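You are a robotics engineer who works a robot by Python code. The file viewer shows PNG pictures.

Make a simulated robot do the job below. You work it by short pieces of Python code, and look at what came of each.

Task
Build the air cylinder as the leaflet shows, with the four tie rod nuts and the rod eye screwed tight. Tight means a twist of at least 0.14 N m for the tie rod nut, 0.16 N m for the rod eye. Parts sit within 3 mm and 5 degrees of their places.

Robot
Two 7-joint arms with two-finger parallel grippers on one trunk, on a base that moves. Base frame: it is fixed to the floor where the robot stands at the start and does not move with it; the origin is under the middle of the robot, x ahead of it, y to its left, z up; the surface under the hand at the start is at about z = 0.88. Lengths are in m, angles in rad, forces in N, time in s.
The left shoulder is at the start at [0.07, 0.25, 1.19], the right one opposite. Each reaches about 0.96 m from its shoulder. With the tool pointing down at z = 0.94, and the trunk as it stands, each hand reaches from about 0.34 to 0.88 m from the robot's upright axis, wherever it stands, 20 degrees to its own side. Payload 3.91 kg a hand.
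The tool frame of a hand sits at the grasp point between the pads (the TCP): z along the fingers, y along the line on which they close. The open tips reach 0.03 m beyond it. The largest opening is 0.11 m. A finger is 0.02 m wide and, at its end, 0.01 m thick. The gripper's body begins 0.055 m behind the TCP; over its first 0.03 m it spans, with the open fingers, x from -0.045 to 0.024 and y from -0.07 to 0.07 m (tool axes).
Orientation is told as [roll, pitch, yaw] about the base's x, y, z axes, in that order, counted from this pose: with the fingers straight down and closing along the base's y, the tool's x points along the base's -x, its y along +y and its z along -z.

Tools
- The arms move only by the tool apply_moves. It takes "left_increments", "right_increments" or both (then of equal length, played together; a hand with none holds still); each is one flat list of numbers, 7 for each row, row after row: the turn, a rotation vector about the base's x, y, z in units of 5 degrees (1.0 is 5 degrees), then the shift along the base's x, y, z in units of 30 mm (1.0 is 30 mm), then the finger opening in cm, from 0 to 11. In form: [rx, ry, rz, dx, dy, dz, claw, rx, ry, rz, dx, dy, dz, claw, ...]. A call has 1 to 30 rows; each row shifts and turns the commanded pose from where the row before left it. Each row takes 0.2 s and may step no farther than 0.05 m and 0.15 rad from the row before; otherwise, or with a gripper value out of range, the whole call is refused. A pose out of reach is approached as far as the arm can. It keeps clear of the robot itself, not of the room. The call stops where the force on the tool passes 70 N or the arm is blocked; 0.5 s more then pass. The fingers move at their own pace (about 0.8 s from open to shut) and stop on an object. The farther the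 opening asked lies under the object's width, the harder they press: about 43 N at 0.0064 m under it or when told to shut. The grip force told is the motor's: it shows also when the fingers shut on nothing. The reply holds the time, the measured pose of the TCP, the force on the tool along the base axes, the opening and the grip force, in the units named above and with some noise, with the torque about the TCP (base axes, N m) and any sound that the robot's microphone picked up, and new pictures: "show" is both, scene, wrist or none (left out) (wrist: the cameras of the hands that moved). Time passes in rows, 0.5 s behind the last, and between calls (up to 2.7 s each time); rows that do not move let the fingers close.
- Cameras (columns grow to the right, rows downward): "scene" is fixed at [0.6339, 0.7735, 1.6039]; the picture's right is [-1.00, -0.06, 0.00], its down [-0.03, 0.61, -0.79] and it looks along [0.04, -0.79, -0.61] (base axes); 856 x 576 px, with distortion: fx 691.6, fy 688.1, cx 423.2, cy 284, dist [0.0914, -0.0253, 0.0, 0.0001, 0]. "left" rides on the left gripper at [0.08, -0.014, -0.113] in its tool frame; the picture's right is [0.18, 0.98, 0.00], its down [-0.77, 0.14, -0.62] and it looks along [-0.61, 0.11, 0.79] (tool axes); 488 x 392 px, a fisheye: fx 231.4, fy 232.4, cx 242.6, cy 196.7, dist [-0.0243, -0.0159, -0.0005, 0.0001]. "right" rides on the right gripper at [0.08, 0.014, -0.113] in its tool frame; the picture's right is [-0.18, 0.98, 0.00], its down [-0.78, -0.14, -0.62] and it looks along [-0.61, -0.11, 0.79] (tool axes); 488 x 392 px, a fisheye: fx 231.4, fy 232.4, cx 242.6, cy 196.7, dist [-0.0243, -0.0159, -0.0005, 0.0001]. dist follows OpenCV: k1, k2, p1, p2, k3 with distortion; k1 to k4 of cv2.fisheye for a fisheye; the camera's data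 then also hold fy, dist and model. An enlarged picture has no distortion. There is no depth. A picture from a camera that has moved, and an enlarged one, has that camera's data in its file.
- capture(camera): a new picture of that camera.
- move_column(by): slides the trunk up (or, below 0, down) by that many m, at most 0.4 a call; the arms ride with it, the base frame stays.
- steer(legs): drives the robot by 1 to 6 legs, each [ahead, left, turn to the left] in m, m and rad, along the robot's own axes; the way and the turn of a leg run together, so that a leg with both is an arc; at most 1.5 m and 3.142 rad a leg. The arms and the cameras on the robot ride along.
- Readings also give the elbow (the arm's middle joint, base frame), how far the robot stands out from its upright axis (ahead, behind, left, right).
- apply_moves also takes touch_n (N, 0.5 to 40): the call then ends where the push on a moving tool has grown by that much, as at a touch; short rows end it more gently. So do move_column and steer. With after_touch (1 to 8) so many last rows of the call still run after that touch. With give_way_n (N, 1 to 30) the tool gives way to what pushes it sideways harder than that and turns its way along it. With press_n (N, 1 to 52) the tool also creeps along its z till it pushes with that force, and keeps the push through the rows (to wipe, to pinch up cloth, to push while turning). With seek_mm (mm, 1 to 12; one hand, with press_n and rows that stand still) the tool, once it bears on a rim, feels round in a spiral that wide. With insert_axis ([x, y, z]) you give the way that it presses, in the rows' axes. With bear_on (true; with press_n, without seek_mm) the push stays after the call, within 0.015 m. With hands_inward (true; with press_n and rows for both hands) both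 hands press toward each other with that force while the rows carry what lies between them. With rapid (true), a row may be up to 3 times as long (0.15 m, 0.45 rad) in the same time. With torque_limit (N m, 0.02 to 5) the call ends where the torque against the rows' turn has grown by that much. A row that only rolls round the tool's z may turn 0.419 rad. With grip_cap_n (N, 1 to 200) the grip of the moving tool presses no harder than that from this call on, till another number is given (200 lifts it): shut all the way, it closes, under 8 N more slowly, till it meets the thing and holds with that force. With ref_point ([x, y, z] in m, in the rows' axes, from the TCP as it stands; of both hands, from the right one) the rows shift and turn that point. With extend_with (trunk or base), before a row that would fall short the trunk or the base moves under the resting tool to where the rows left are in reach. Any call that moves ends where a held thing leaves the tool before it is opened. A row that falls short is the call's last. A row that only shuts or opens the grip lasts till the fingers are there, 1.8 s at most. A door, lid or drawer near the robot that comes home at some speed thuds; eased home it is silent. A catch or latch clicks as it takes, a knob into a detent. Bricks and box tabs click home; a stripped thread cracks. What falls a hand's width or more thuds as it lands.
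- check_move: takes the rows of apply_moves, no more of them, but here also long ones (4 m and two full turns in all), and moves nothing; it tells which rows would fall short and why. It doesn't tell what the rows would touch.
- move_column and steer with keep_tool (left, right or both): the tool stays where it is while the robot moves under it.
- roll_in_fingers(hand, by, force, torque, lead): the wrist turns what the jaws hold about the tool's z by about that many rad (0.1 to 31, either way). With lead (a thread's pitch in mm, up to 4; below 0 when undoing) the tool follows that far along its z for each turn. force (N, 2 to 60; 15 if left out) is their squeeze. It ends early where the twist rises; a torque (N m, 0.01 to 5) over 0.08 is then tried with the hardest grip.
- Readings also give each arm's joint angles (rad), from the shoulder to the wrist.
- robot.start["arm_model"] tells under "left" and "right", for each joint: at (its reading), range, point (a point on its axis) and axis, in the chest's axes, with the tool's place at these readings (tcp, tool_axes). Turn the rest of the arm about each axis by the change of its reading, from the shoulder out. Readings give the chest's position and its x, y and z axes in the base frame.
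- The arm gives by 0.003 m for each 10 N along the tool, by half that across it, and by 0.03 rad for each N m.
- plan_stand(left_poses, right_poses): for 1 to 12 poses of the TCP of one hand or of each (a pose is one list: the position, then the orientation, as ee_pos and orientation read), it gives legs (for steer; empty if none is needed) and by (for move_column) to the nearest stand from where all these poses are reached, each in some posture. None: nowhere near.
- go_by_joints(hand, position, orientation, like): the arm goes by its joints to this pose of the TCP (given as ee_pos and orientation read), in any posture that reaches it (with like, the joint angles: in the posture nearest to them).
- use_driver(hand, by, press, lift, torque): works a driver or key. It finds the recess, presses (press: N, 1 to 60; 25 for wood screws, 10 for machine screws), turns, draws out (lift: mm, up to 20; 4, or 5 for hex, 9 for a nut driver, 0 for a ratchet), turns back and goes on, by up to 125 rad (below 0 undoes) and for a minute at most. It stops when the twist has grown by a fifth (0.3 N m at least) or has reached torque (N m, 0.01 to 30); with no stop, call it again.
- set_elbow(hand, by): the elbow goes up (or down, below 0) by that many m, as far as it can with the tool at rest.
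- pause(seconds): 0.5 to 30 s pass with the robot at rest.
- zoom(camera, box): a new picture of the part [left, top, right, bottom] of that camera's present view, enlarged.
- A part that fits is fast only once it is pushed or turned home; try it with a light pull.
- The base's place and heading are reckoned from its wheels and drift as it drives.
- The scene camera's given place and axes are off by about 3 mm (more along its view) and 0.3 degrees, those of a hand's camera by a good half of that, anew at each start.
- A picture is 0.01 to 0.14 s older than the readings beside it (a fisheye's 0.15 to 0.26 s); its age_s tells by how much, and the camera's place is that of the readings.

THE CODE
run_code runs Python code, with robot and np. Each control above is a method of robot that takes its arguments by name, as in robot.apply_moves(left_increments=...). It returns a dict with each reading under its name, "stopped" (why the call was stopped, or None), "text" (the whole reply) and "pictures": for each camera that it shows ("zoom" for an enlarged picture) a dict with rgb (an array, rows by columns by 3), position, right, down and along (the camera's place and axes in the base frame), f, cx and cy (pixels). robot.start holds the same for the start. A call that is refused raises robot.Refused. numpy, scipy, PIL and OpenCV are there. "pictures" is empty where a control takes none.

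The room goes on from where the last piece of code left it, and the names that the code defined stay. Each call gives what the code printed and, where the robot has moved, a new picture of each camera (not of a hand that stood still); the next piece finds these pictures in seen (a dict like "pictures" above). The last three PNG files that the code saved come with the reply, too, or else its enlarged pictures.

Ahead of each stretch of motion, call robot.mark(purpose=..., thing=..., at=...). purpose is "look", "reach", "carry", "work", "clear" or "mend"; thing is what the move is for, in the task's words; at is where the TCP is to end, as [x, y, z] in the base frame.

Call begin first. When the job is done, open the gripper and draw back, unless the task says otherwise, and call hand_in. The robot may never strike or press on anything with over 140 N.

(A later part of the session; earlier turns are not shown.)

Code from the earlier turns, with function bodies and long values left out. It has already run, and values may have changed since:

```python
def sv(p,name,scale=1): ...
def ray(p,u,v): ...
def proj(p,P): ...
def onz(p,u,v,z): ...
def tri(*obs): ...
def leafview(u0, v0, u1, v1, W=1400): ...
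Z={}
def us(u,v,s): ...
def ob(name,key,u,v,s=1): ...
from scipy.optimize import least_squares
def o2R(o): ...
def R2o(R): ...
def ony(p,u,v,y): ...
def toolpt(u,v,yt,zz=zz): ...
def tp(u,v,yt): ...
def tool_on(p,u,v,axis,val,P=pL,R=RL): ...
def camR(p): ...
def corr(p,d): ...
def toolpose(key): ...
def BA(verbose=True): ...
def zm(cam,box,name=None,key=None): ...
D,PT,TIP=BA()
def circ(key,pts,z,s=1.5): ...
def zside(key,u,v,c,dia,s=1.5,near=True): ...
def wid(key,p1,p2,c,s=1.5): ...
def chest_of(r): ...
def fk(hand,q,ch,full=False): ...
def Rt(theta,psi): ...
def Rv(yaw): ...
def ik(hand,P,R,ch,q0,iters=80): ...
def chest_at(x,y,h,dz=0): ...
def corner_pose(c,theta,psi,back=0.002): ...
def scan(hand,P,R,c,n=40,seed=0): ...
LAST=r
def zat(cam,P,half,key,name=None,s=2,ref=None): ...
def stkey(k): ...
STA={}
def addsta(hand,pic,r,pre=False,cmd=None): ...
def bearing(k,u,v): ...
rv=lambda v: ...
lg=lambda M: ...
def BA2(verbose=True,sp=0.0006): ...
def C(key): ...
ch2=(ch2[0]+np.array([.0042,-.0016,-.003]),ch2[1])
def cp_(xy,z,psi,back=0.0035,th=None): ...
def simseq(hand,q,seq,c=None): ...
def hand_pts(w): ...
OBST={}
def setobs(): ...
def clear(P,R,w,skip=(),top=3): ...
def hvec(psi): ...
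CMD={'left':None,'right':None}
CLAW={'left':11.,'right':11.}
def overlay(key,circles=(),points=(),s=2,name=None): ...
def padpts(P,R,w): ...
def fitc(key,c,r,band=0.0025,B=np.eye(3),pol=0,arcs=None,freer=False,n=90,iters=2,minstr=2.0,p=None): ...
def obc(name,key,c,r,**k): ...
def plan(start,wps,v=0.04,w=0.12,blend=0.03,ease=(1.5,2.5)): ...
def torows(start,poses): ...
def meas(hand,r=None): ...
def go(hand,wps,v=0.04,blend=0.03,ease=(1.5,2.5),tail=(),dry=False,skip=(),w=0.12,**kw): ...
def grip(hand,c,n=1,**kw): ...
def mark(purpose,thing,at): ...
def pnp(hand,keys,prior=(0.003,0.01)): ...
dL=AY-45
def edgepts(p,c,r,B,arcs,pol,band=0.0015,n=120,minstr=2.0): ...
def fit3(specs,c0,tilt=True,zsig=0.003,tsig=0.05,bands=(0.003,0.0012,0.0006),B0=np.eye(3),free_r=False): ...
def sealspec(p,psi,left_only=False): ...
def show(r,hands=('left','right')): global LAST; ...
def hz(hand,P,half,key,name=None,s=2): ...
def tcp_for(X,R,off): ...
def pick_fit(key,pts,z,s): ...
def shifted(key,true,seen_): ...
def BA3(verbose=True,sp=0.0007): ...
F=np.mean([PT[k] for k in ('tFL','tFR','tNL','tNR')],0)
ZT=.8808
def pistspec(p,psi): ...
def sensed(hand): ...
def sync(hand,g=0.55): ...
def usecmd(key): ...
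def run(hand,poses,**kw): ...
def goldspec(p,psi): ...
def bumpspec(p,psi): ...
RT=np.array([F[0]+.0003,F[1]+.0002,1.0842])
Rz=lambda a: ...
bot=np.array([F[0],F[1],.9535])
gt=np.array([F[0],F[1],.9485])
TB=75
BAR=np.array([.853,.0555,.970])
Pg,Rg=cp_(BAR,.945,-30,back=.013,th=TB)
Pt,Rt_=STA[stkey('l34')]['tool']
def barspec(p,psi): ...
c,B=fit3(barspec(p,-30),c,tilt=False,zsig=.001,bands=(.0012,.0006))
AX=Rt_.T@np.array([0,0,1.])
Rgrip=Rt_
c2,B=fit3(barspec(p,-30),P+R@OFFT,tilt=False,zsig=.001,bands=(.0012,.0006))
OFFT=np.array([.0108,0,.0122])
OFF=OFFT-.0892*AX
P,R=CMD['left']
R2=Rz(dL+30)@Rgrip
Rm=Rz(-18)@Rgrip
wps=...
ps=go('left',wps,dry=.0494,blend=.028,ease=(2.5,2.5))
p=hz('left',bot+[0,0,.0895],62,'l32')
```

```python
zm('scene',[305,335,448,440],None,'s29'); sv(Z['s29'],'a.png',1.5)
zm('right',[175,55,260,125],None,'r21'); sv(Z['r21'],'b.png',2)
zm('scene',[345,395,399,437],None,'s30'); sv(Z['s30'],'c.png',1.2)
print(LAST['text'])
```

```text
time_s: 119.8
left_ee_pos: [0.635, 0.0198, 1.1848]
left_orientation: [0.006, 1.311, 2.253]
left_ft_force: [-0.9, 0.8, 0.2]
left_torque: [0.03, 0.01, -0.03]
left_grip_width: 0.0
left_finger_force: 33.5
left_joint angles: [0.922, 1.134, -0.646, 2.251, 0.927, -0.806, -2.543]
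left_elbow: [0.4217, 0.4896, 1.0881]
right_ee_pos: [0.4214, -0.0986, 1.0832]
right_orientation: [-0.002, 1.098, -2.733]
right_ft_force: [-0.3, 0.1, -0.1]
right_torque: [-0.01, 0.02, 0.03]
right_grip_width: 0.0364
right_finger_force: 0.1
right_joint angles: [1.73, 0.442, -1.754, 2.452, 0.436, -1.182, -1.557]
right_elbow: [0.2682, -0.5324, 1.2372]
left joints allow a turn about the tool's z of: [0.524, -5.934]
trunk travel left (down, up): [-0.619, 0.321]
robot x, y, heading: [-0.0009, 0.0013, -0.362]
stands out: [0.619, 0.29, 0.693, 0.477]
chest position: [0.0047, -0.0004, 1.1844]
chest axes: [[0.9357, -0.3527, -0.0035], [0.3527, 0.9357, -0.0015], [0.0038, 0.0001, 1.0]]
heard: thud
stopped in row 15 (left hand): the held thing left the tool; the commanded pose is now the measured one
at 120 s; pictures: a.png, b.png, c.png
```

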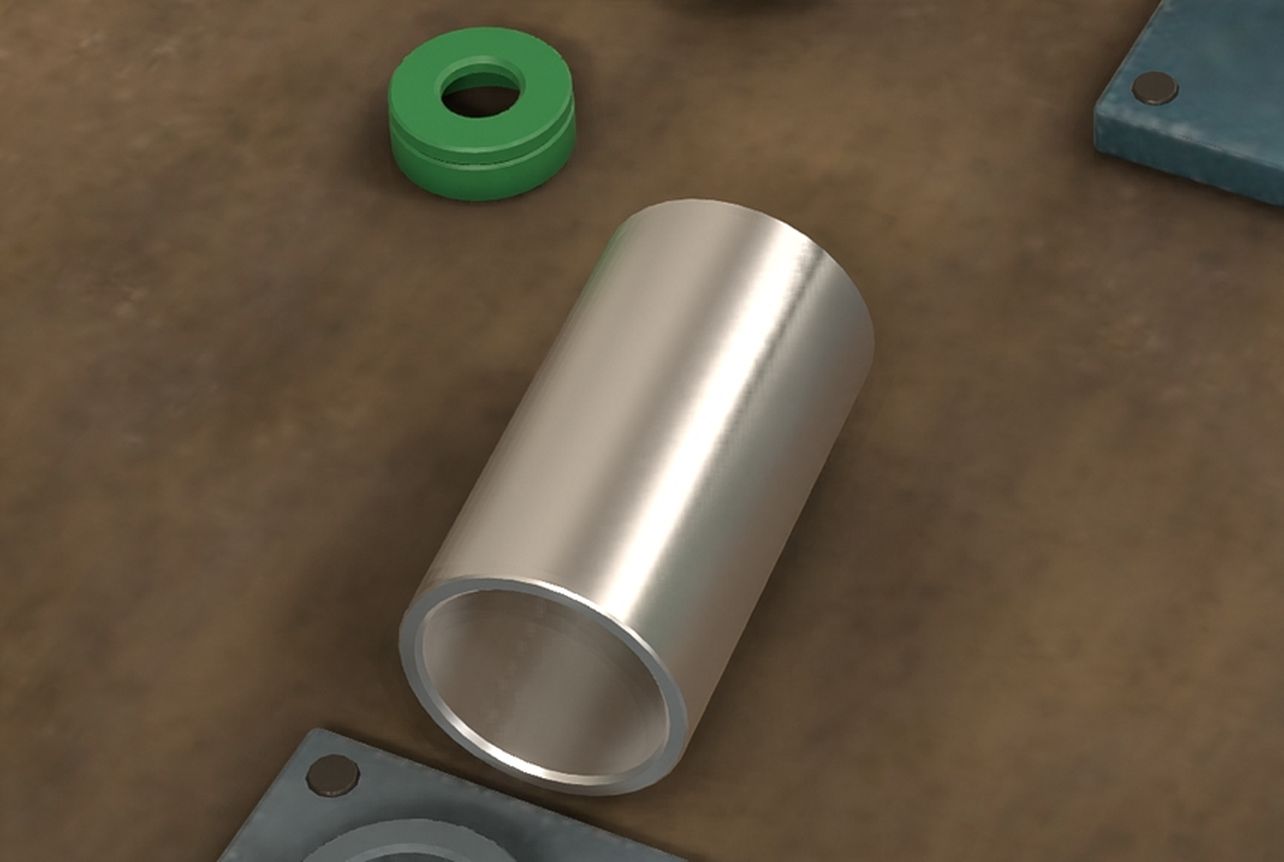

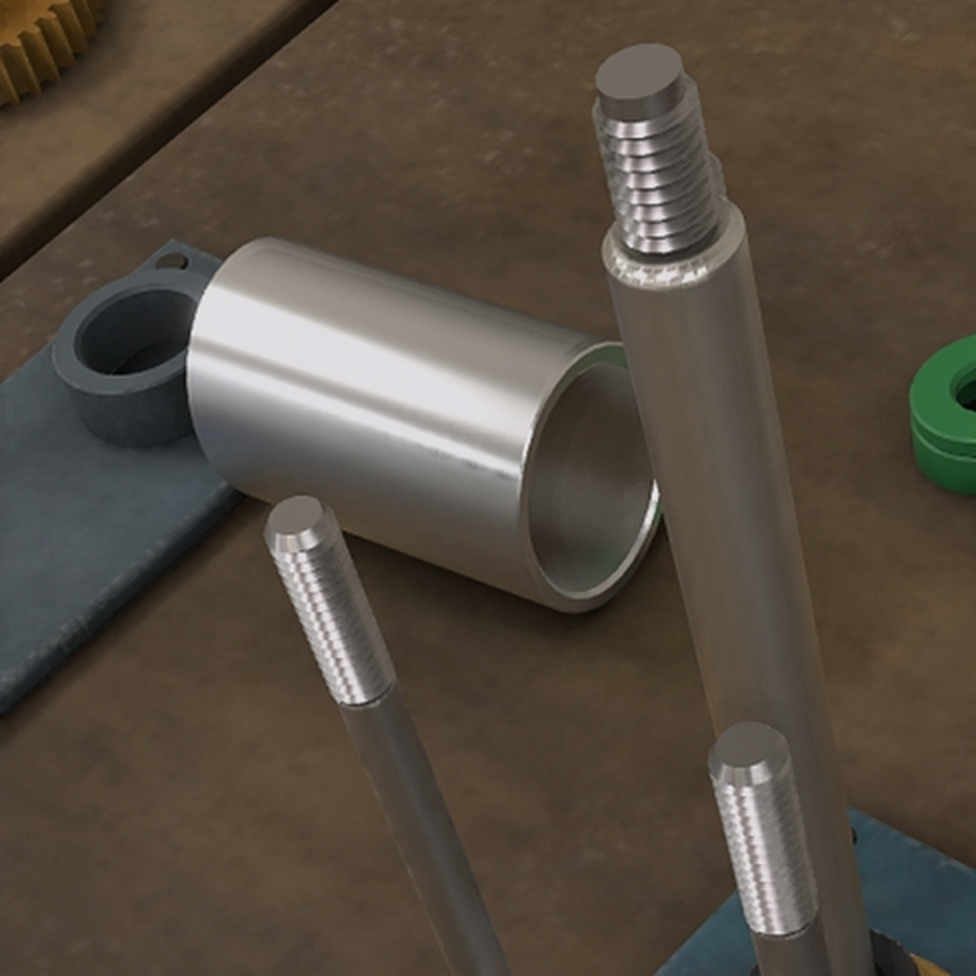

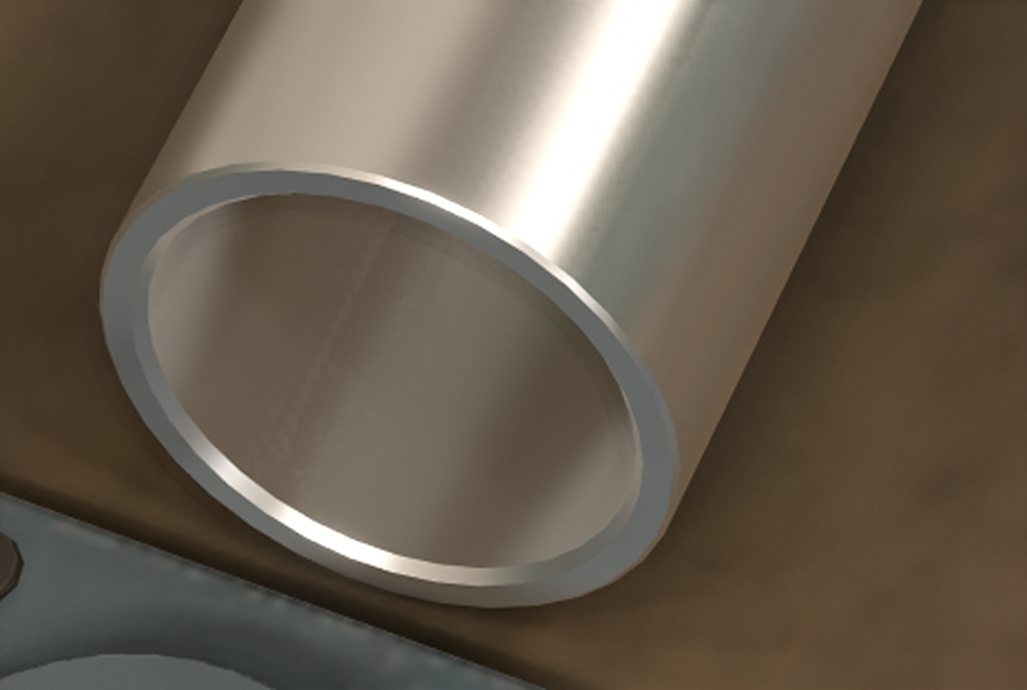

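```python
zc_=ZT+.0247
e1=onz(C('s29'),*us(545,685,1.5),zc_); e2=onz(C('r21'),*us(592,478,2),zc_); print(e1,e2,np.linalg.norm(e1-e2))
def sil_res(x):
    c=np.array([x[0],x[1],zc_]); u=hvec(x[2]); out=[]
    for key,s,pts in (('s29',1.5,[(430,587),(618,230),(690,742),(868,372)]),('r21',2,[(275,238),(560,330),(240,493),(560,610)])):
        for q in pts:
            o,d=ray(C(key),*us(*q,s)); n=np.cross(d,u); n/=np.linalg.norm(n); out.append(abs((o-c)@n)-.0247)
    return np.r_[out,.5*(c-.0446*u-e1)@u,.5*(c+.0446*u-e2)@u]*1e3
s=least_squares(sil_res,[*((e1+e2)/2)[:2],-105],x_scale=[1e-3,1e-3,1]); print(s.x,np.round(s.fun,2))
BC=np.array([s.x[0],s.x[1],zc_]); BU=s.x[2]
GRN=onz(C('s29'),*us(481,87,1.5),PT['green'][2]); print('green',GRN,np.linalg.norm(GRN-PT['green']))
OBST['green']=(*GRN[:2],.017,.8945)
def bar_pose(cen,theta,psi,zt=.012):
    R=Rt(theta,psi); return np.array(cen)-R@np.array([0,0,zt]),R
q=np.array(LAST['left_joint angles'])
for psi in (BU,BU+180):
    print('psi',psi,clear(*bar_pose(BC,-15,psi),.072,top=3))
    simseq('left',q,[('above',bar_pose(BC+[0,0,.1],-15,psi)),('grip',bar_pose(BC,-15,psi)),('lift',bar_pose(BC+[0,0,.04],-15,psi)),('half',bar_pose(BC+[0,0,.04],30,psi if psi<0 else psi-70)),('up',bar_pose(BC+[-.02,-.03,.04],75,dL)),('hi',bar_pose([F[0],F[1],1.145],75,dL)),('lo',bar_pose([F[0],F[1],.961],75,dL))])
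```

```text
[0.7435 0.16   0.9055] [0.7226 0.0754 0.9055] 0.08716973884772522
[   0.7321    0.1179 -105.3322] [-1.32 -0.54  0.18  0.28  0.67  0.02 -1.06 -1.14 -0.51  0.51]
green [0.7731 0.0079 0.8928] 0.06711806239131533
psi -105.33217064835762 [(4.5, 'tips', 'table'), (33.4, 'fing', 'table'), (59.5, 'cam', 'tFL')]
above    [ 2.39  0.47 -2.57  2.01  1.42 -0.81 -3.  ] [0.49 0.34 1.36] min|j6| 0.44 maxstep 1.17 err 0.1847
grip     [ 2.2   0.46 -2.57  1.92  1.33 -0.75 -3.  ] [0.52 0.33 1.31] min|j6| 0.75 maxstep 0.05 err 0.1758
lift     [ 2.28  0.46 -2.57  1.96  1.37 -0.77 -3.  ] [0.51 0.33 1.33] min|j6| 0.76 maxstep 0.04 err 0.1668
half     [ 2.03  0.93 -2.57  1.93  1.03 -0.3  -3.  ] [0.48 0.42 1.28] min|j6| 0.30 maxstep 0.20 err 0.1870
up       [ 1.42  1.28 -1.9   1.78  0.46  0.3  -2.27] [0.41 0.52 1.16] min|j6| 0.02 maxstep 1.52 err 0.1716
hi       [ 1.93  1.24 -1.93  2.36  0.59 -0.34 -2.04] [0.42 0.5  1.23] min|j6| 0.02 maxstep 0.08 err 0.0000
lo       [ 1.08  1.19 -1.57  2.24 -0.3  -0.3  -1.63] [0.43 0.49 1.11] min|j6| 0.30 maxstep 0.14 err 0.0000
psi 74.66782935164238 [(4.5, 'tips', 'table'), (33.4, 'fing', 'table'), (63.2, 'fing', 'cup')]
above    [ 0.97  0.79 -0.55  1.5   1.31 -1.93 -1.  ] [0.49 0.38 1.04] min|j6| 0.87 maxstep 0.10 err 0.0000
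grip     [ 0.82  0.78 -0.58  1.48  1.24 -1.76 -1.08] [0.46 0.39 1.  ] min|j6| 1.76 maxstep 0.04 err 0.0000
lift     [ 0.87  0.79 -0.56  1.5   1.27 -1.83 -1.04] [0.47 0.38 1.01] min|j6| 1.79 maxstep 0.03 err 0.0000
half     [ 0.93  0.95 -0.92  1.87  0.77 -1.58 -1.98] [0.46 0.43 1.05] min|j6| 1.58 maxstep 0.07 err 0.0000
up       [ 1.83  1.19 -2.42  1.78  0.93  0.42 -2.64] [0.44 0.49 1.21] min|j6| 0.15 maxstep 0.94 err 0.0001
hi       [ 1.37  1.24 -1.32  2.36  0.86 -0.47 -2.4 ] [0.42 0.51 1.16] min|j6| 0.04 maxstep 0.33 err 0.0001
lo       [ 0.75  1.16 -1.19  2.24  0.11 -0.28 -2.12] [0.4  0.5  1.06] min|j6| 0.28 maxstep 0.12 err 0.0000
at 120 s; pictures: none, as the robot has not moved
```

```python
def simrows(hand,ps,q=None,verbose=False,skip=(),w=None):
    q=np.array(LAST[hand+'_joint angles'] if q is None else q); worst=[]; out=[]
    for i,(P,R,c) in enumerate(ps):
        q2,e,el=ik(hand,P,R,ch2,q,20); step=np.abs(q2-q).max(); q=q2; wr=P-.19*R[:,2]
        pts=np.array([el+(wr-el)*t for t in np.linspace(0,1,20)]); rad=np.linspace(.065,.055,20); best=(9,'')
        for n,(x,y,r_,zt) in OBST.items():
            dr=np.maximum(np.hypot(pts[:,0]-x,pts[:,1]-y)-r_,0); dz=np.maximum(pts[:,2]-zt,0); d=(np.hypot(dr,dz)-rad).min()
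            if d<best[0]: best=(d,n)
        out.append((i,e,step,best,clear(P,R,w or c/100,skip,1)[0],q.copy(),el))
        if verbose: print(i,np.round(q,2),np.round(el,2),'arm %.0f %s'%(best[0]*1e3,best[1]),out[-1][4],'e %.4f'%e)
    print('rows',len(ps),'max err %.4f'%max(o[1] for o in out),'max step %.2f'%max(o[2] for o in out),'min|j6| %.2f'%min(abs(o[5][5]) for o in out),'arm',min((round(o[3][0]*1e3),o[3][1],o[0]) for o in out),'hand',min((o[4],o[0]) for o in out),'end',np.round(q,2),np.round(out[-1][6],2))
    return q
PU=BU+180
Pg,Rg=bar_pose(BC,-15,PU)
wps=[(*bar_pose([.70,.08,1.13],45,-15),3.5),(*bar_pose(BC+[0,0,.10],-15,PU),7.4),(Pg,Rg,7.4,.018)]
CLAW['left']=0
ps=go('left',wps,dry=True,blend=.035); q=simrows('left',ps)
w2=[(*bar_pose(BC+[0,0,.04],-15,PU),0,.012),(*bar_pose(BC+[0,-.005,.05],20,35),0,.01),(*bar_pose(BC+[0,-.01,.05],75,-35),0,.01)]
ps2=plan((Pg,Rg,0),w2,w=.11,blend=.005); simrows('left',ps2,q,w=.05)
print([round(float((P+R@np.array([0,0,.012]))[2]-.0446*abs((R@Rg.T@hvec(PU))[2])-.0247*np.sqrt(1-min(1,(R@Rg.T@hvec(PU))[2]**2))-ZT),3) for P,R,c in ps2])
```

```text
rows 29 closest [((4.5, 'tips', 'table'), 28), ((8.0, 'tips', 'table'), 27), ((18.4, 'tips', 'table'), 26), ((35.0, 'tips', 'table'), 25)]
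every row is in reach
rows 29 max err 0.0002 max step 0.13 min|j6| 0.83 arm (71, 'sealped', 28) hand ((4.5, 'tips', 'table'), 28) end [ 0.8   0.77 -0.55  1.48  1.22 -1.77 -1.08] [0.46 0.38 0.99]
rows 27 max err 0.0002 max step 0.12 min|j6| 0.44 arm (56, 'sealped', 26) hand ((8.5, 'tips', 'table'), 0) end [ 0.56  1.23 -0.88  1.99 -0.08 -0.44 -1.79] [0.37 0.53 1.07]
[0.004, 0.015, 0.027, 0.037, 0.037, 0.035, 0.034, 0.032, 0.031, 0.03, 0.029, 0.027, 0.026, 0.025, 0.024, 0.024, 0.023, 0.023, 0.023, 0.023, 0.024, 0.025, 0.026, 0.027, 0.029, 0.03, 0.03]
at 120 s; pictures: scene
```

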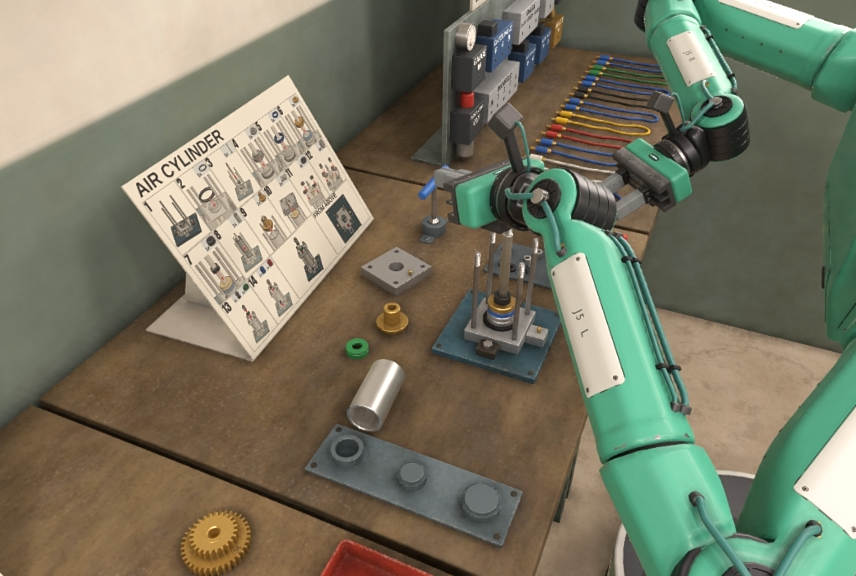

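```python
mark('mend','barrel (fell on its side; grip it at mid-length)',Pg)
r=go('left',wps,blend=.035,w=.135)
Bb=np.stack([hvec(PU+90),np.array([0,0,1.]),hvec(PU)],1)
p=hz('left',BC,85,'l36'); overlay('l36',circles=[(BC+.0446*hvec(PU),.0247,Bb),(BC,.0247,Bb),(BC-.0446*hvec(PU),.0247,Bb)],name='a.png')
zat('right',BC,30,'r22'); overlay('r22',circles=[(BC+.0446*hvec(PU),.0247,Bb),(BC-.0446*hvec(PU),.0247,Bb)],points=padpts(*CMD['left'],.075),name='b.png');
```

```text
t 126.2 stopped: None
left [0.7342 0.1211 0.9178] [ 0.003 -0.265 -1.847] F [-0.3, 0.6, 0.6] T [0.03, -0.03, -0.02] w 0.0738 g 0.0 
   q [0.955, 0.887, -0.831, 1.484, 1.396, -1.623, -1.042] el [0.469, 0.4123, 1.0421]
  >> left joints allow a turn about the tool's z of: [1.92, -4.189]
   rows 26 meas-target mm [1.3 0.2 0.7] mrad [-3.9 -1.9 -7.8]
   sync [0.8 0.5 0.5] [-2.8 -1.5 -8.5]
at 126 s; pictures: scene, left, a.png, b.png
```

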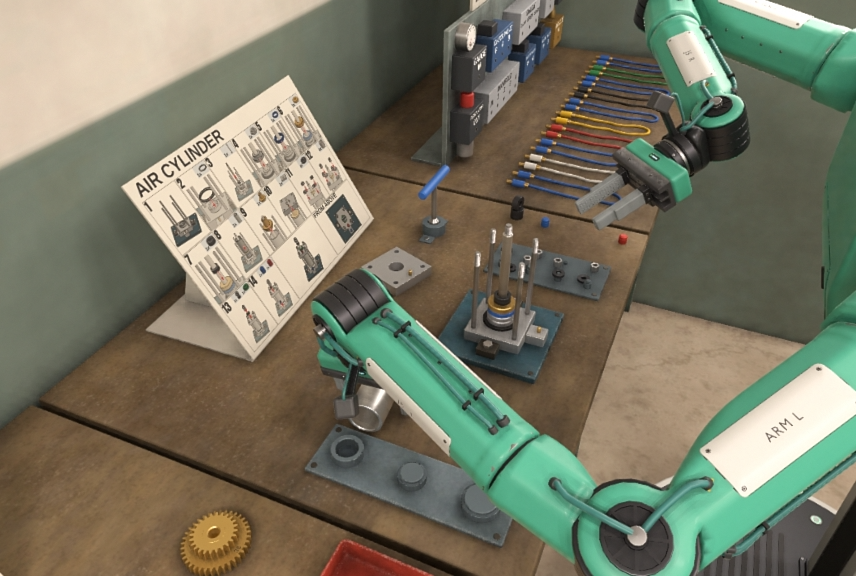

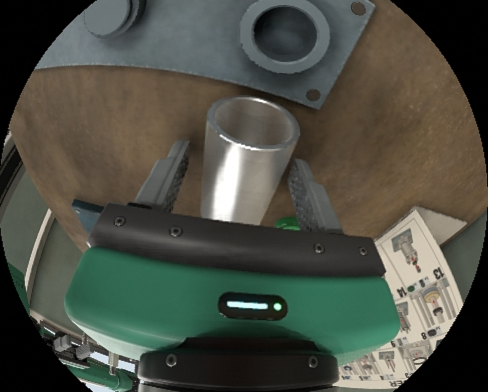

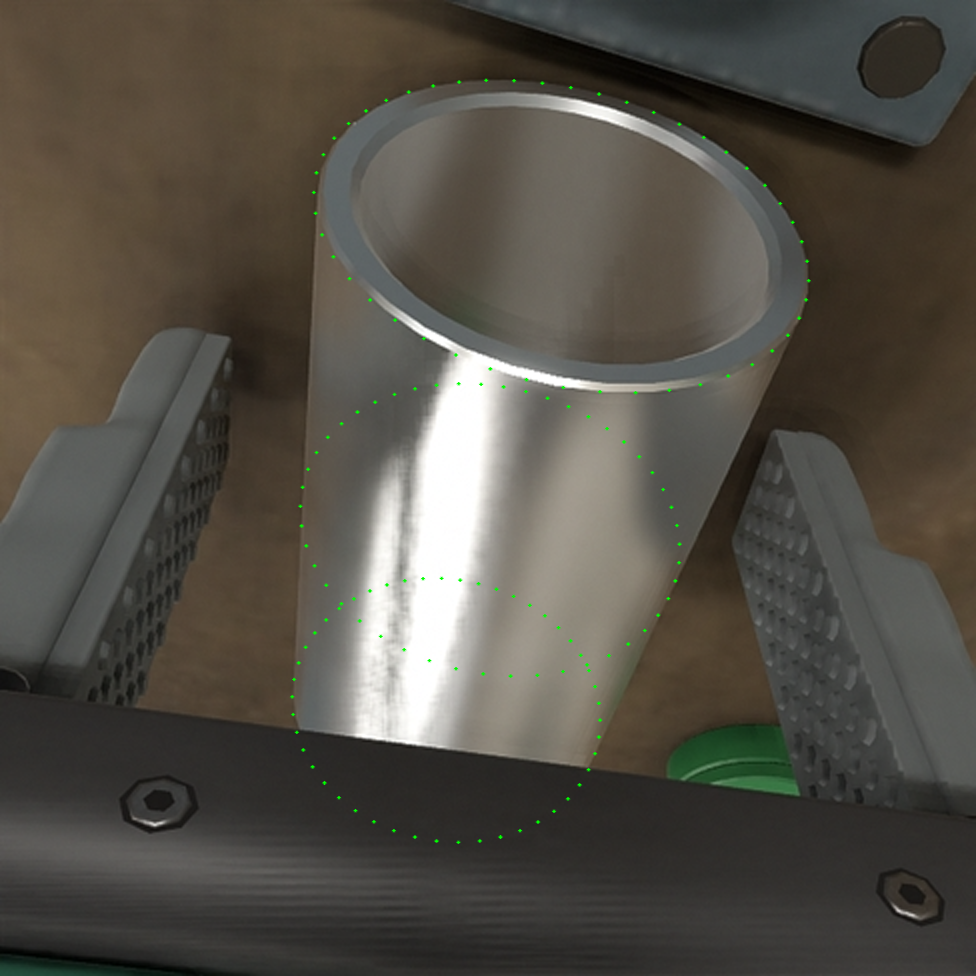

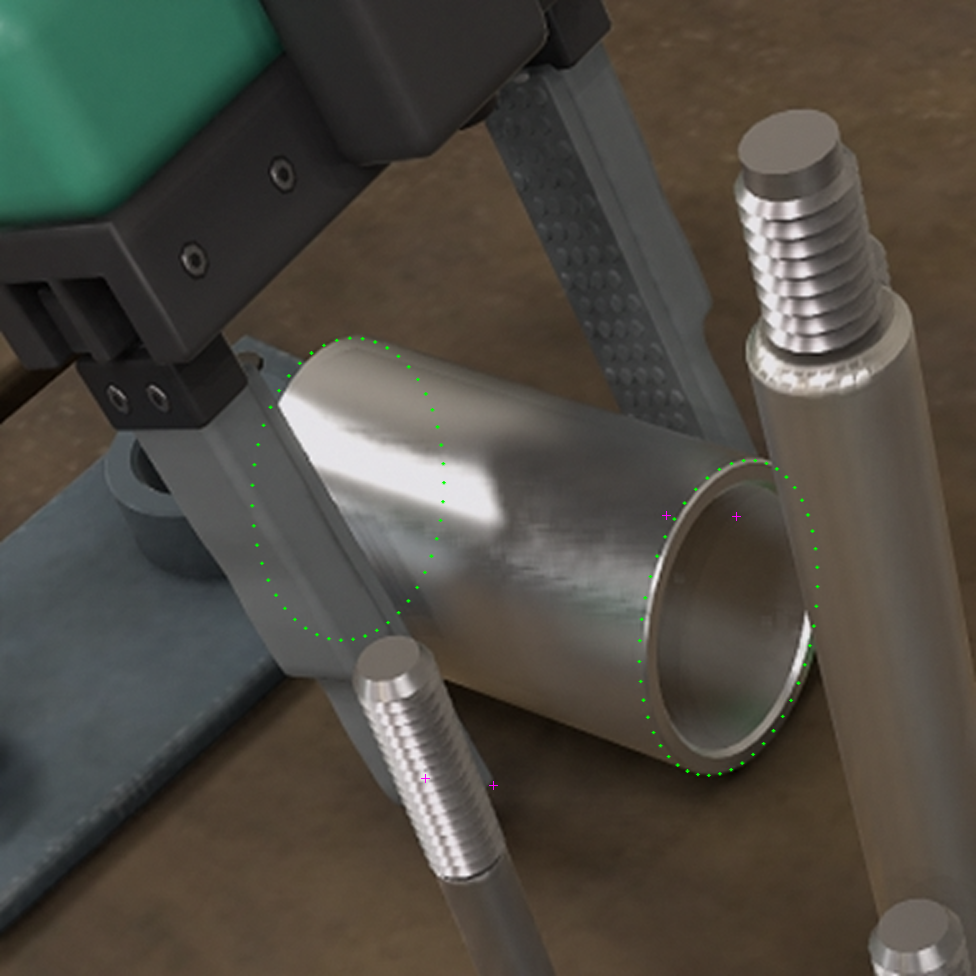

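```python
r=robot.capture(camera='scene'); sv(r['pictures']['scene'],'s.png',1.5)
r=robot.capture(camera='left'); sv(r['pictures']['left'],'l.png',2)
print(CMD, CLAW)
```

```text
{'left': (array([0.7334, 0.1212, 0.9174]), array([[ 0.26  ,  0.9632, -0.0688],
       [ 0.9299, -0.2689, -0.2508],
       [-0.26  ,  0.0012, -0.9656]])), 'right': (array([ 0.419 , -0.0991,  1.0822]), array([[ 0.4161,  0.3997,  0.8167],
       [ 0.1815, -0.9166,  0.3561],
       [ 0.891 , -0.    , -0.454 ]]))} {'left': np.float64(7.4), 'right': np.float64(3.7)}
at 126 s; pictures: s.png, l.png
```

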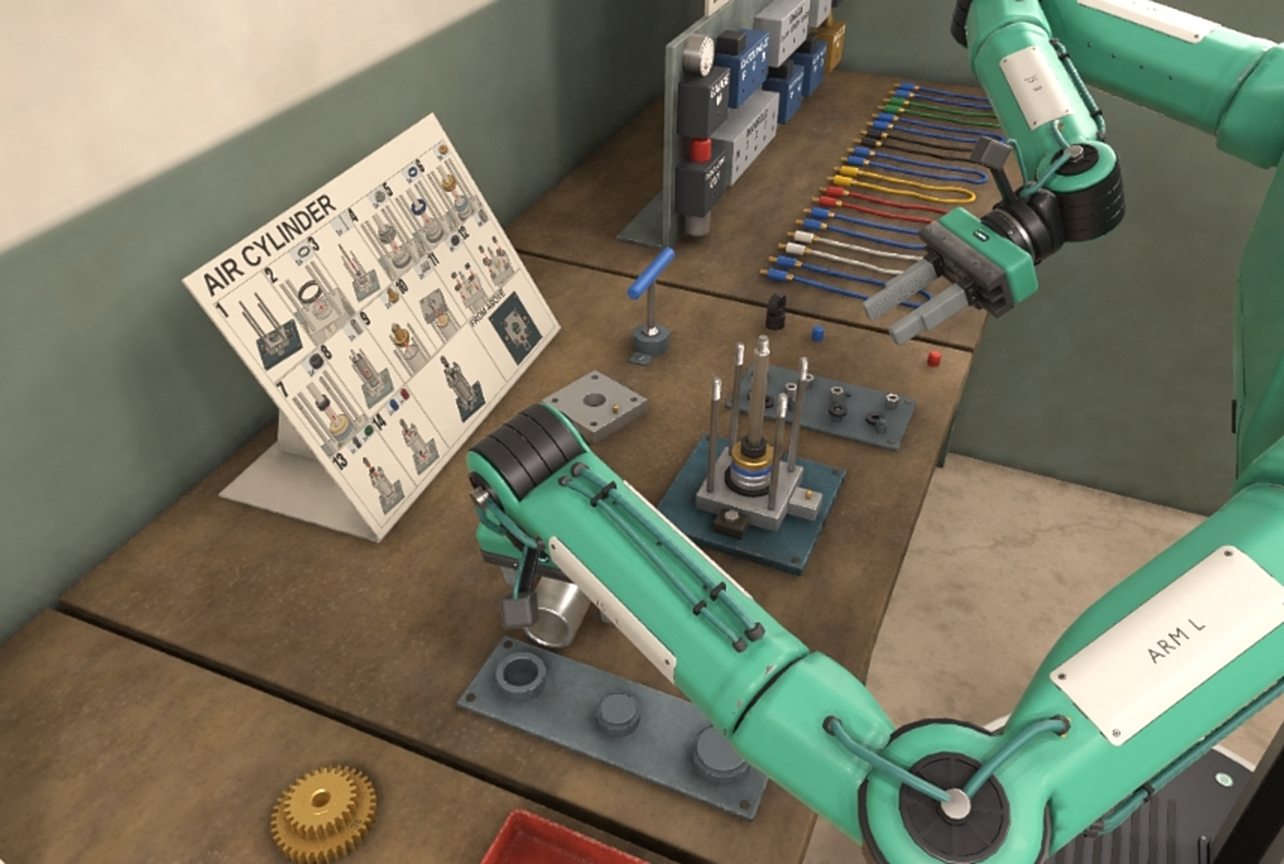

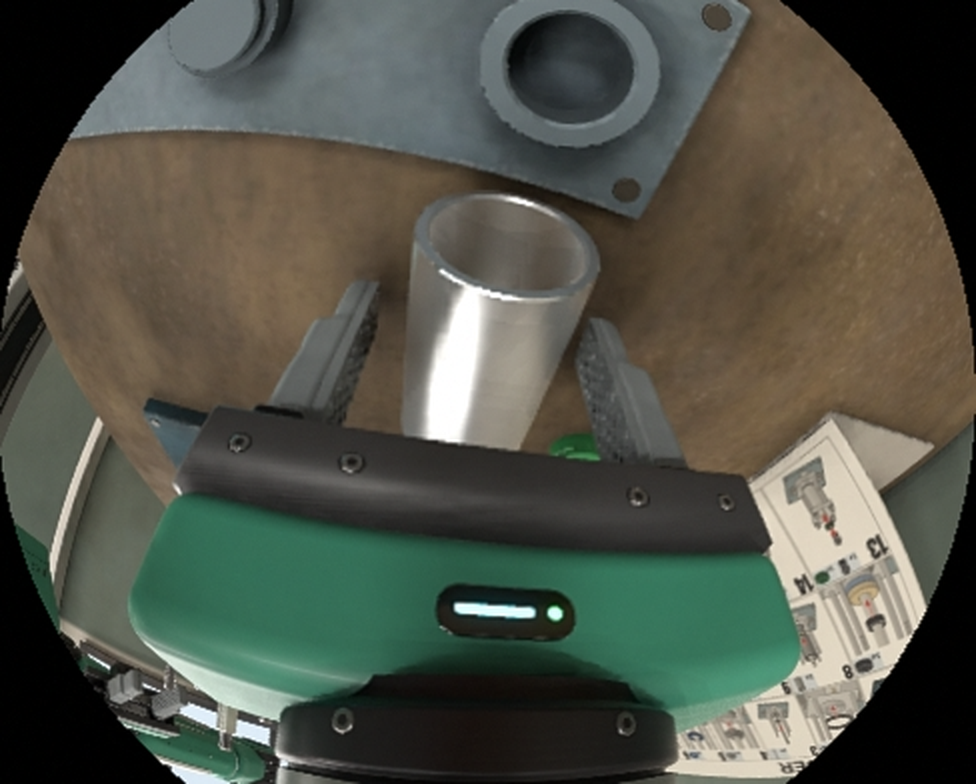

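```python
mark('mend','barrel',CMD['left'][0])
P,R=CMD['left']
r=run('left',[(P,R,5.6),(P,R,3.5),(P,R,0),(P,R,0)],grip_cap_n=200)
p=hz('left',BC,110,'bl_g0')
P,R=CMD['left']
ax=R@np.array([0.966,0,-0.259]); B=np.stack([R[:,1],np.cross(ax,R[:,1]),ax],1)
cen=P+R@np.array([0,0,.012])
print(cen,ax)
overlay('bl_g0',circles=[(cen+ax*.0446,.0247,B),(cen+ax*.0446,.0208,B)],points=padpts(P,R,r['left_grip_width']),name='a.png',s=2)
```

```text
t 127.6 stopped: None
left [0.7342 0.1212 0.9178] [-0.004 -0.263 -1.843] F [-0.6, -0.3, 1.3] T [0.12, -0.01, 0.07] w 0.0495 g 42.6 
   q [0.956, 0.883, -0.831, 1.478, 1.4, -1.63, -1.044] el [0.4687, 0.411, 1.0373]
  >> left joints allow a turn about the tool's z of: [1.92, -4.189]
   rows 4 meas-target mm [0.8 0.  0.4] mrad [ 1.4  4.8 -0.9]
   sync [ 0.8 -0.   0.4] [ 1.5  4.7 -1.2]
[0.733  0.1182 0.906 ] [ 0.2696  0.9631 -0.001 ]
at 128 s; pictures: scene, left, a.png
```

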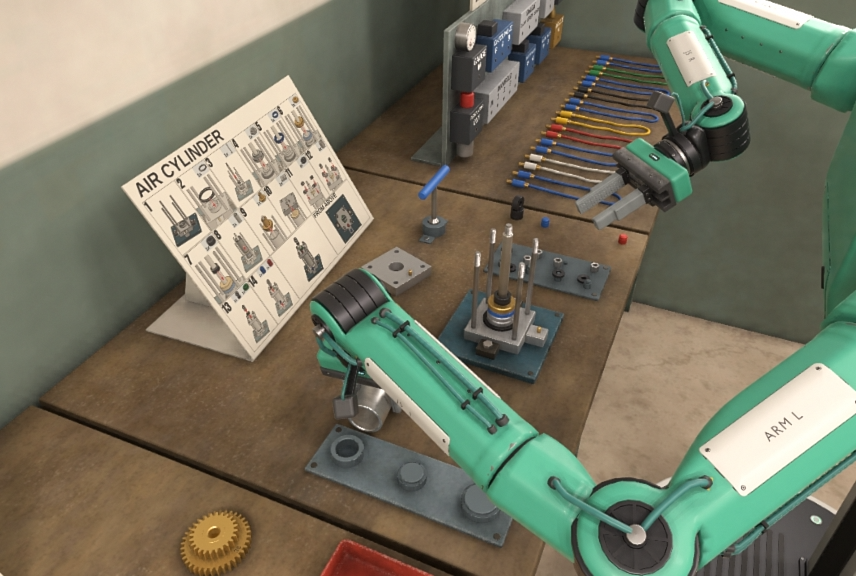

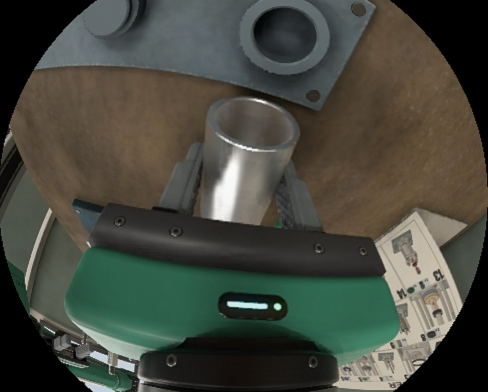

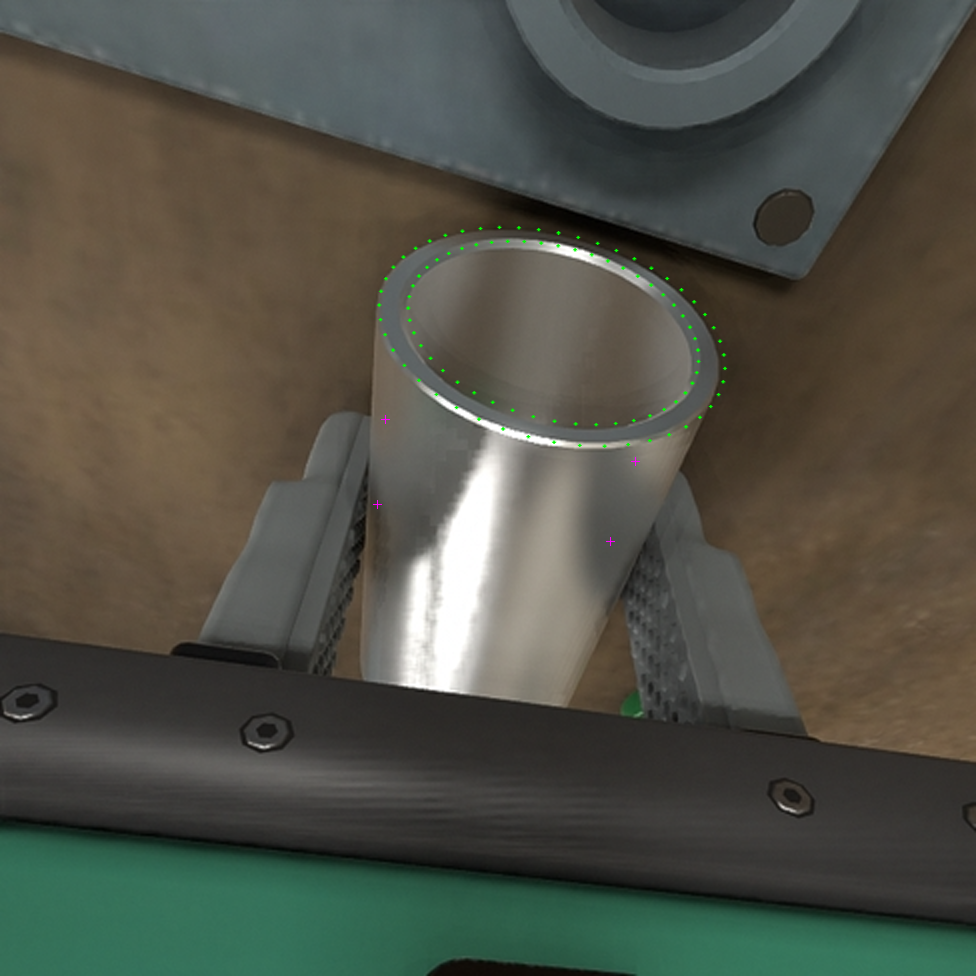

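```python
w2=[(*bar_pose(BC+[0,0,.04],-15,PU),0,.012),(*bar_pose(BC+[0,-.005,.05],20,35),0,.01),(*bar_pose(BC+[0,-.01,.05],75,-35),0,.01)]
ps=go('left',w2,w=.11,blend=.005,dry=0.05)
mark('mend','barrel',w2[-1][0])
r=go('left',w2,w=.11,blend=.005)
def barcheck(key,name='a.png',half=110):
    P,R=CMD['left']; cen=P+R@BOFF; ax=R@BAX; B=np.stack([R[:,1],np.cross(ax,R[:,1]),ax],1)
    hz('left',cen,half,key)
    overlay(key,circles=[(cen+ax*.0446,.0247,B),(cen+ax*.0446,.0208,B)],name=name,s=2)
    print('cen',cen,'ax',ax)
BOFF=np.array([0,0,.012]); BAX=np.array([0.966,0,-0.259])
barcheck('bl_g1')
```

```text
rows 27 closest [((8.9, 'tips', 'table'), 0), ((19.9, 'tips', 'table'), 1), ((31.8, 'tips', 'table'), 2), ((42.3, 'tips', 'table'), 3)]
every row is in reach
t 133.3 stopped: None
left [0.7217 0.1148 0.9579] [0.027 1.308 2.556] F [-0.5, 0.3, -4.1] T [0.01, 0.05, -0.03] w 0.0495 g 42.7 
   q [0.757, 1.276, -1.117, 2.0, -0.18, -0.445, -1.621] el [0.3802, 0.528, 1.0915]
  >> left joints allow a turn about the tool's z of: [2.094, -6.283]
   rows 27 meas-target mm [-0.9  0.2 -0.7] mrad [-5.2  4.8 -0.8]
cen [0.7321 0.1079 0.9555] ax [-0.0001  0.0001  1.0001]
at 133 s; pictures: scene, left, a.png
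```

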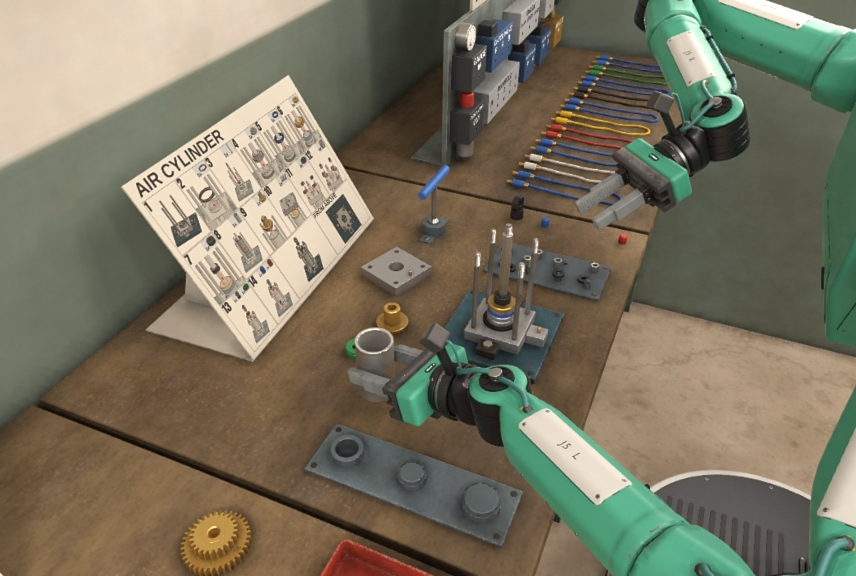

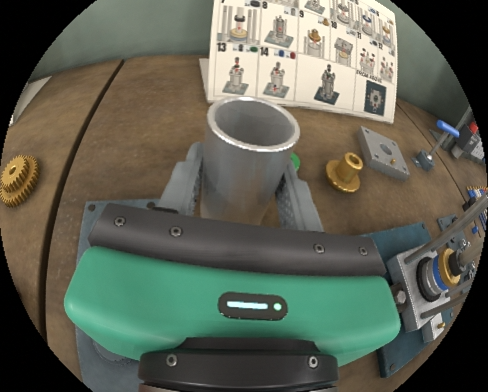

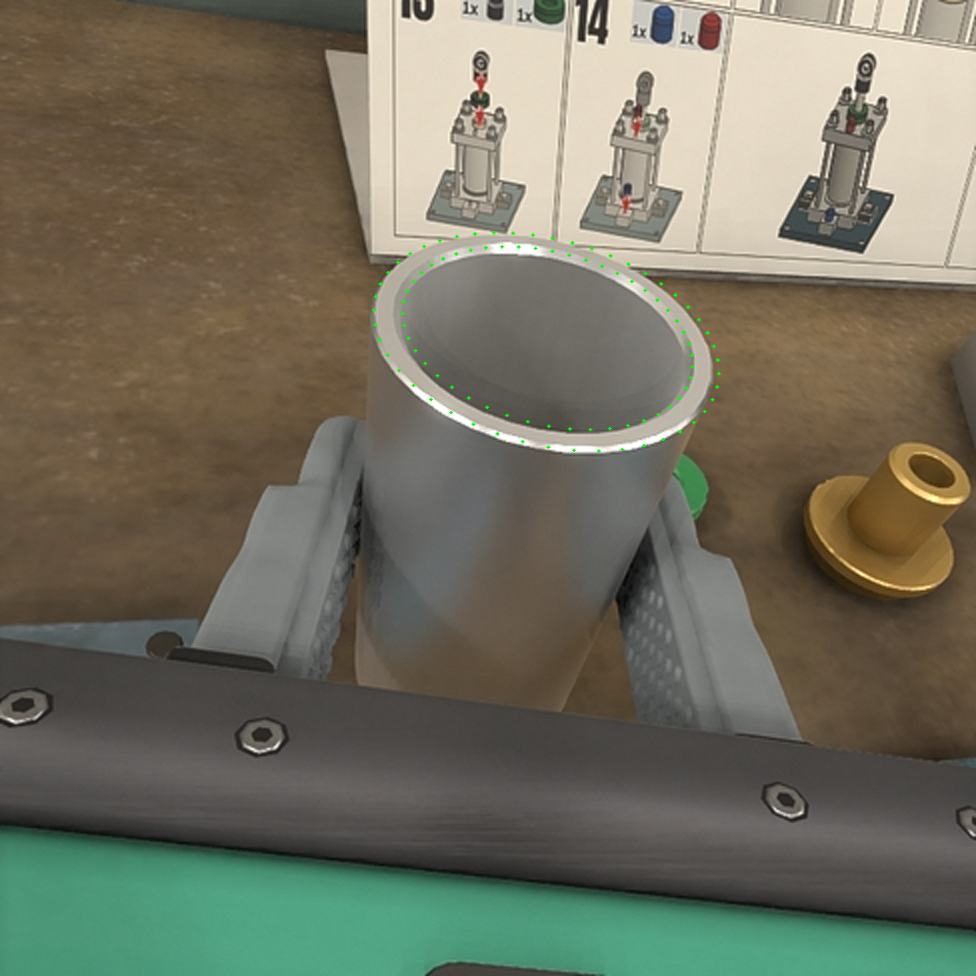

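```python
Fx=np.array(F[:2])
wA=[(*bar_pose([0.70,0.085,1.03],75,-45),0,.014),(*bar_pose([0.635,0.025,1.125],75,-58),0,.014)]
wB=[(*bar_pose([0.595,-0.005,1.148],75,-63),0,.011),(*bar_pose([Fx[0],Fx[1],1.146],75,dL),0,.009)]
psA=plan((*CMD['left'],0),wA,w=.08,blend=.03,ease=(3,3))
q=simrows('left',psA,w=.05)
psB=plan(psA[-1],wB,w=.08,blend=.02,ease=(3,3))
q=simrows('left',psB,q,w=.05)
psC=plan(psB[-1],[(*bar_pose([Fx[0],Fx[1],0.961],75,dL),0,.015)])
q=simrows('left',psC,q,w=.05,verbose=True)
```

```text
rows 19 max err 0.0001 max step 0.07 min|j6| 0.32 arm (58, 'sealped', 0) hand ((51.4, 'box', 'table'), 0) end [ 1.43  1.36 -1.45  2.23  0.87 -0.35 -2.44] [0.39 0.53 1.17]
rows 14 max err 0.0002 max step 0.02 min|j6| 0.35 arm (153, 'tNL', 13) hand ((46.8, 'tips', 'rod'), 5) end [ 1.45  1.25 -1.4   2.36  0.84 -0.45 -2.36] [0.42 0.51 1.17]
0 [ 1.44  1.25 -1.4   2.36  0.82 -0.45 -2.35] [0.42 0.51 1.17] arm 150 tNL (47.8, 'tips', 'rod') e 0.0001
1 [ 1.4   1.25 -1.4   2.36  0.76 -0.43 -2.33] [0.42 0.51 1.17] arm 141 tNL (36.6, 'tips', 'rod') e 0.0000
2 [ 1.35  1.25 -1.4   2.36  0.69 -0.42 -2.3 ] [0.42 0.51 1.16] arm 132 tNL (25.6, 'tips', 'rod') e 0.0000
3 [ 1.31  1.25 -1.4   2.36  0.63 -0.4  -2.27] [0.42 0.51 1.15] arm 123 tNL (18.6, 'tips', 'rod') e 0.0000
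4 [ 1.26  1.24 -1.39  2.35  0.56 -0.39 -2.24] [0.42 0.51 1.14] arm 116 tNL (18.0, 'tips', 'rod') e 0.0000
5 [ 1.21  1.24 -1.38  2.35  0.5  -0.38 -2.21] [0.42 0.51 1.14] arm 109 tNL (12.4, 'tips', 'tNR') e 0.0000
6 [ 1.15  1.23 -1.36  2.34  0.43 -0.37 -2.19] [0.42 0.51 1.13] arm 103 tNL (6.4, 'tips', 'tNR') e 0.0000
7 [ 1.1   1.23 -1.35  2.33  0.37 -0.35 -2.16] [0.42 0.5  1.12] arm 98 tNL (6.4, 'tips', 'tNR') e 0.0000
8 [ 1.04  1.22 -1.33  2.32  0.31 -0.34 -2.14] [0.42 0.5  1.11] arm 94 tNL (5.9, 'fing', 'tNR') e 0.0000
9 [ 0.99  1.21 -1.31  2.3   0.25 -0.33 -2.12] [0.41 0.5  1.1 ] arm 92 tNL (5.9, 'fing', 'tNR') e 0.0000
10 [ 0.94  1.2  -1.29  2.29  0.2  -0.32 -2.1 ] [0.41 0.5  1.09] arm 91 tNL (5.9, 'fing', 'tNR') e 0.0000
11 [ 0.88  1.19 -1.27  2.27  0.14 -0.31 -2.08] [0.41 0.5  1.09] arm 91 tNL (5.9, 'fing', 'tNR') e 0.0000
12 [ 0.83  1.18 -1.25  2.25  0.1  -0.29 -2.06] [0.41 0.5  1.08] arm 91 tNL (5.9, 'fing', 'tNR') e 0.0000
13 [ 0.8   1.17 -1.24  2.24  0.07 -0.29 -2.06] [0.41 0.5  1.07] arm 91 tNL (5.4, 'tips', 'stack') e 0.0002
14 [ 0.79  1.17 -1.23  2.24  0.06 -0.28 -2.05] [0.41 0.5  1.07] arm 91 tNL (4.5, 'tips', 'stack') e 0.0000
rows 15 max err 0.0002 max step 0.07 min|j6| 0.28 arm (91, 'tNL', 10) hand ((4.5, 'tips', 'stack'), 14) end [ 0.79  1.17 -1.23  2.24  0.06 -0.28 -2.05] [0.41 0.5  1.07]
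at 133 s; pictures: none, as the robot has not moved
```

```python
mark('carry','barrel',wB[-1][0])
r=run('left',psA)
barcheck('bl_g2')
```

```text
t 137.6 stopped: None
left [0.6289 0.0348 1.1267] [-0.007  1.315  2.128] F [0.8, 0.9, -4.1] T [0.04, 0.02, 0.01] w 0.0495 g 43.4 
   q [1.424, 1.354, -1.426, 2.238, 0.862, -0.361, -2.433] el [0.3881, 0.5351, 1.1675]
  >> left joints allow a turn about the tool's z of: [1.571, -6.283]
   rows 19 meas-target mm [ 0.  -0.  -1.4] mrad [-4.1 -4.7  5.5]
cen [0.635 0.025 1.125] ax [-0.0001  0.0001  1.0001]
at 138 s; pictures: scene, left, a.png
```

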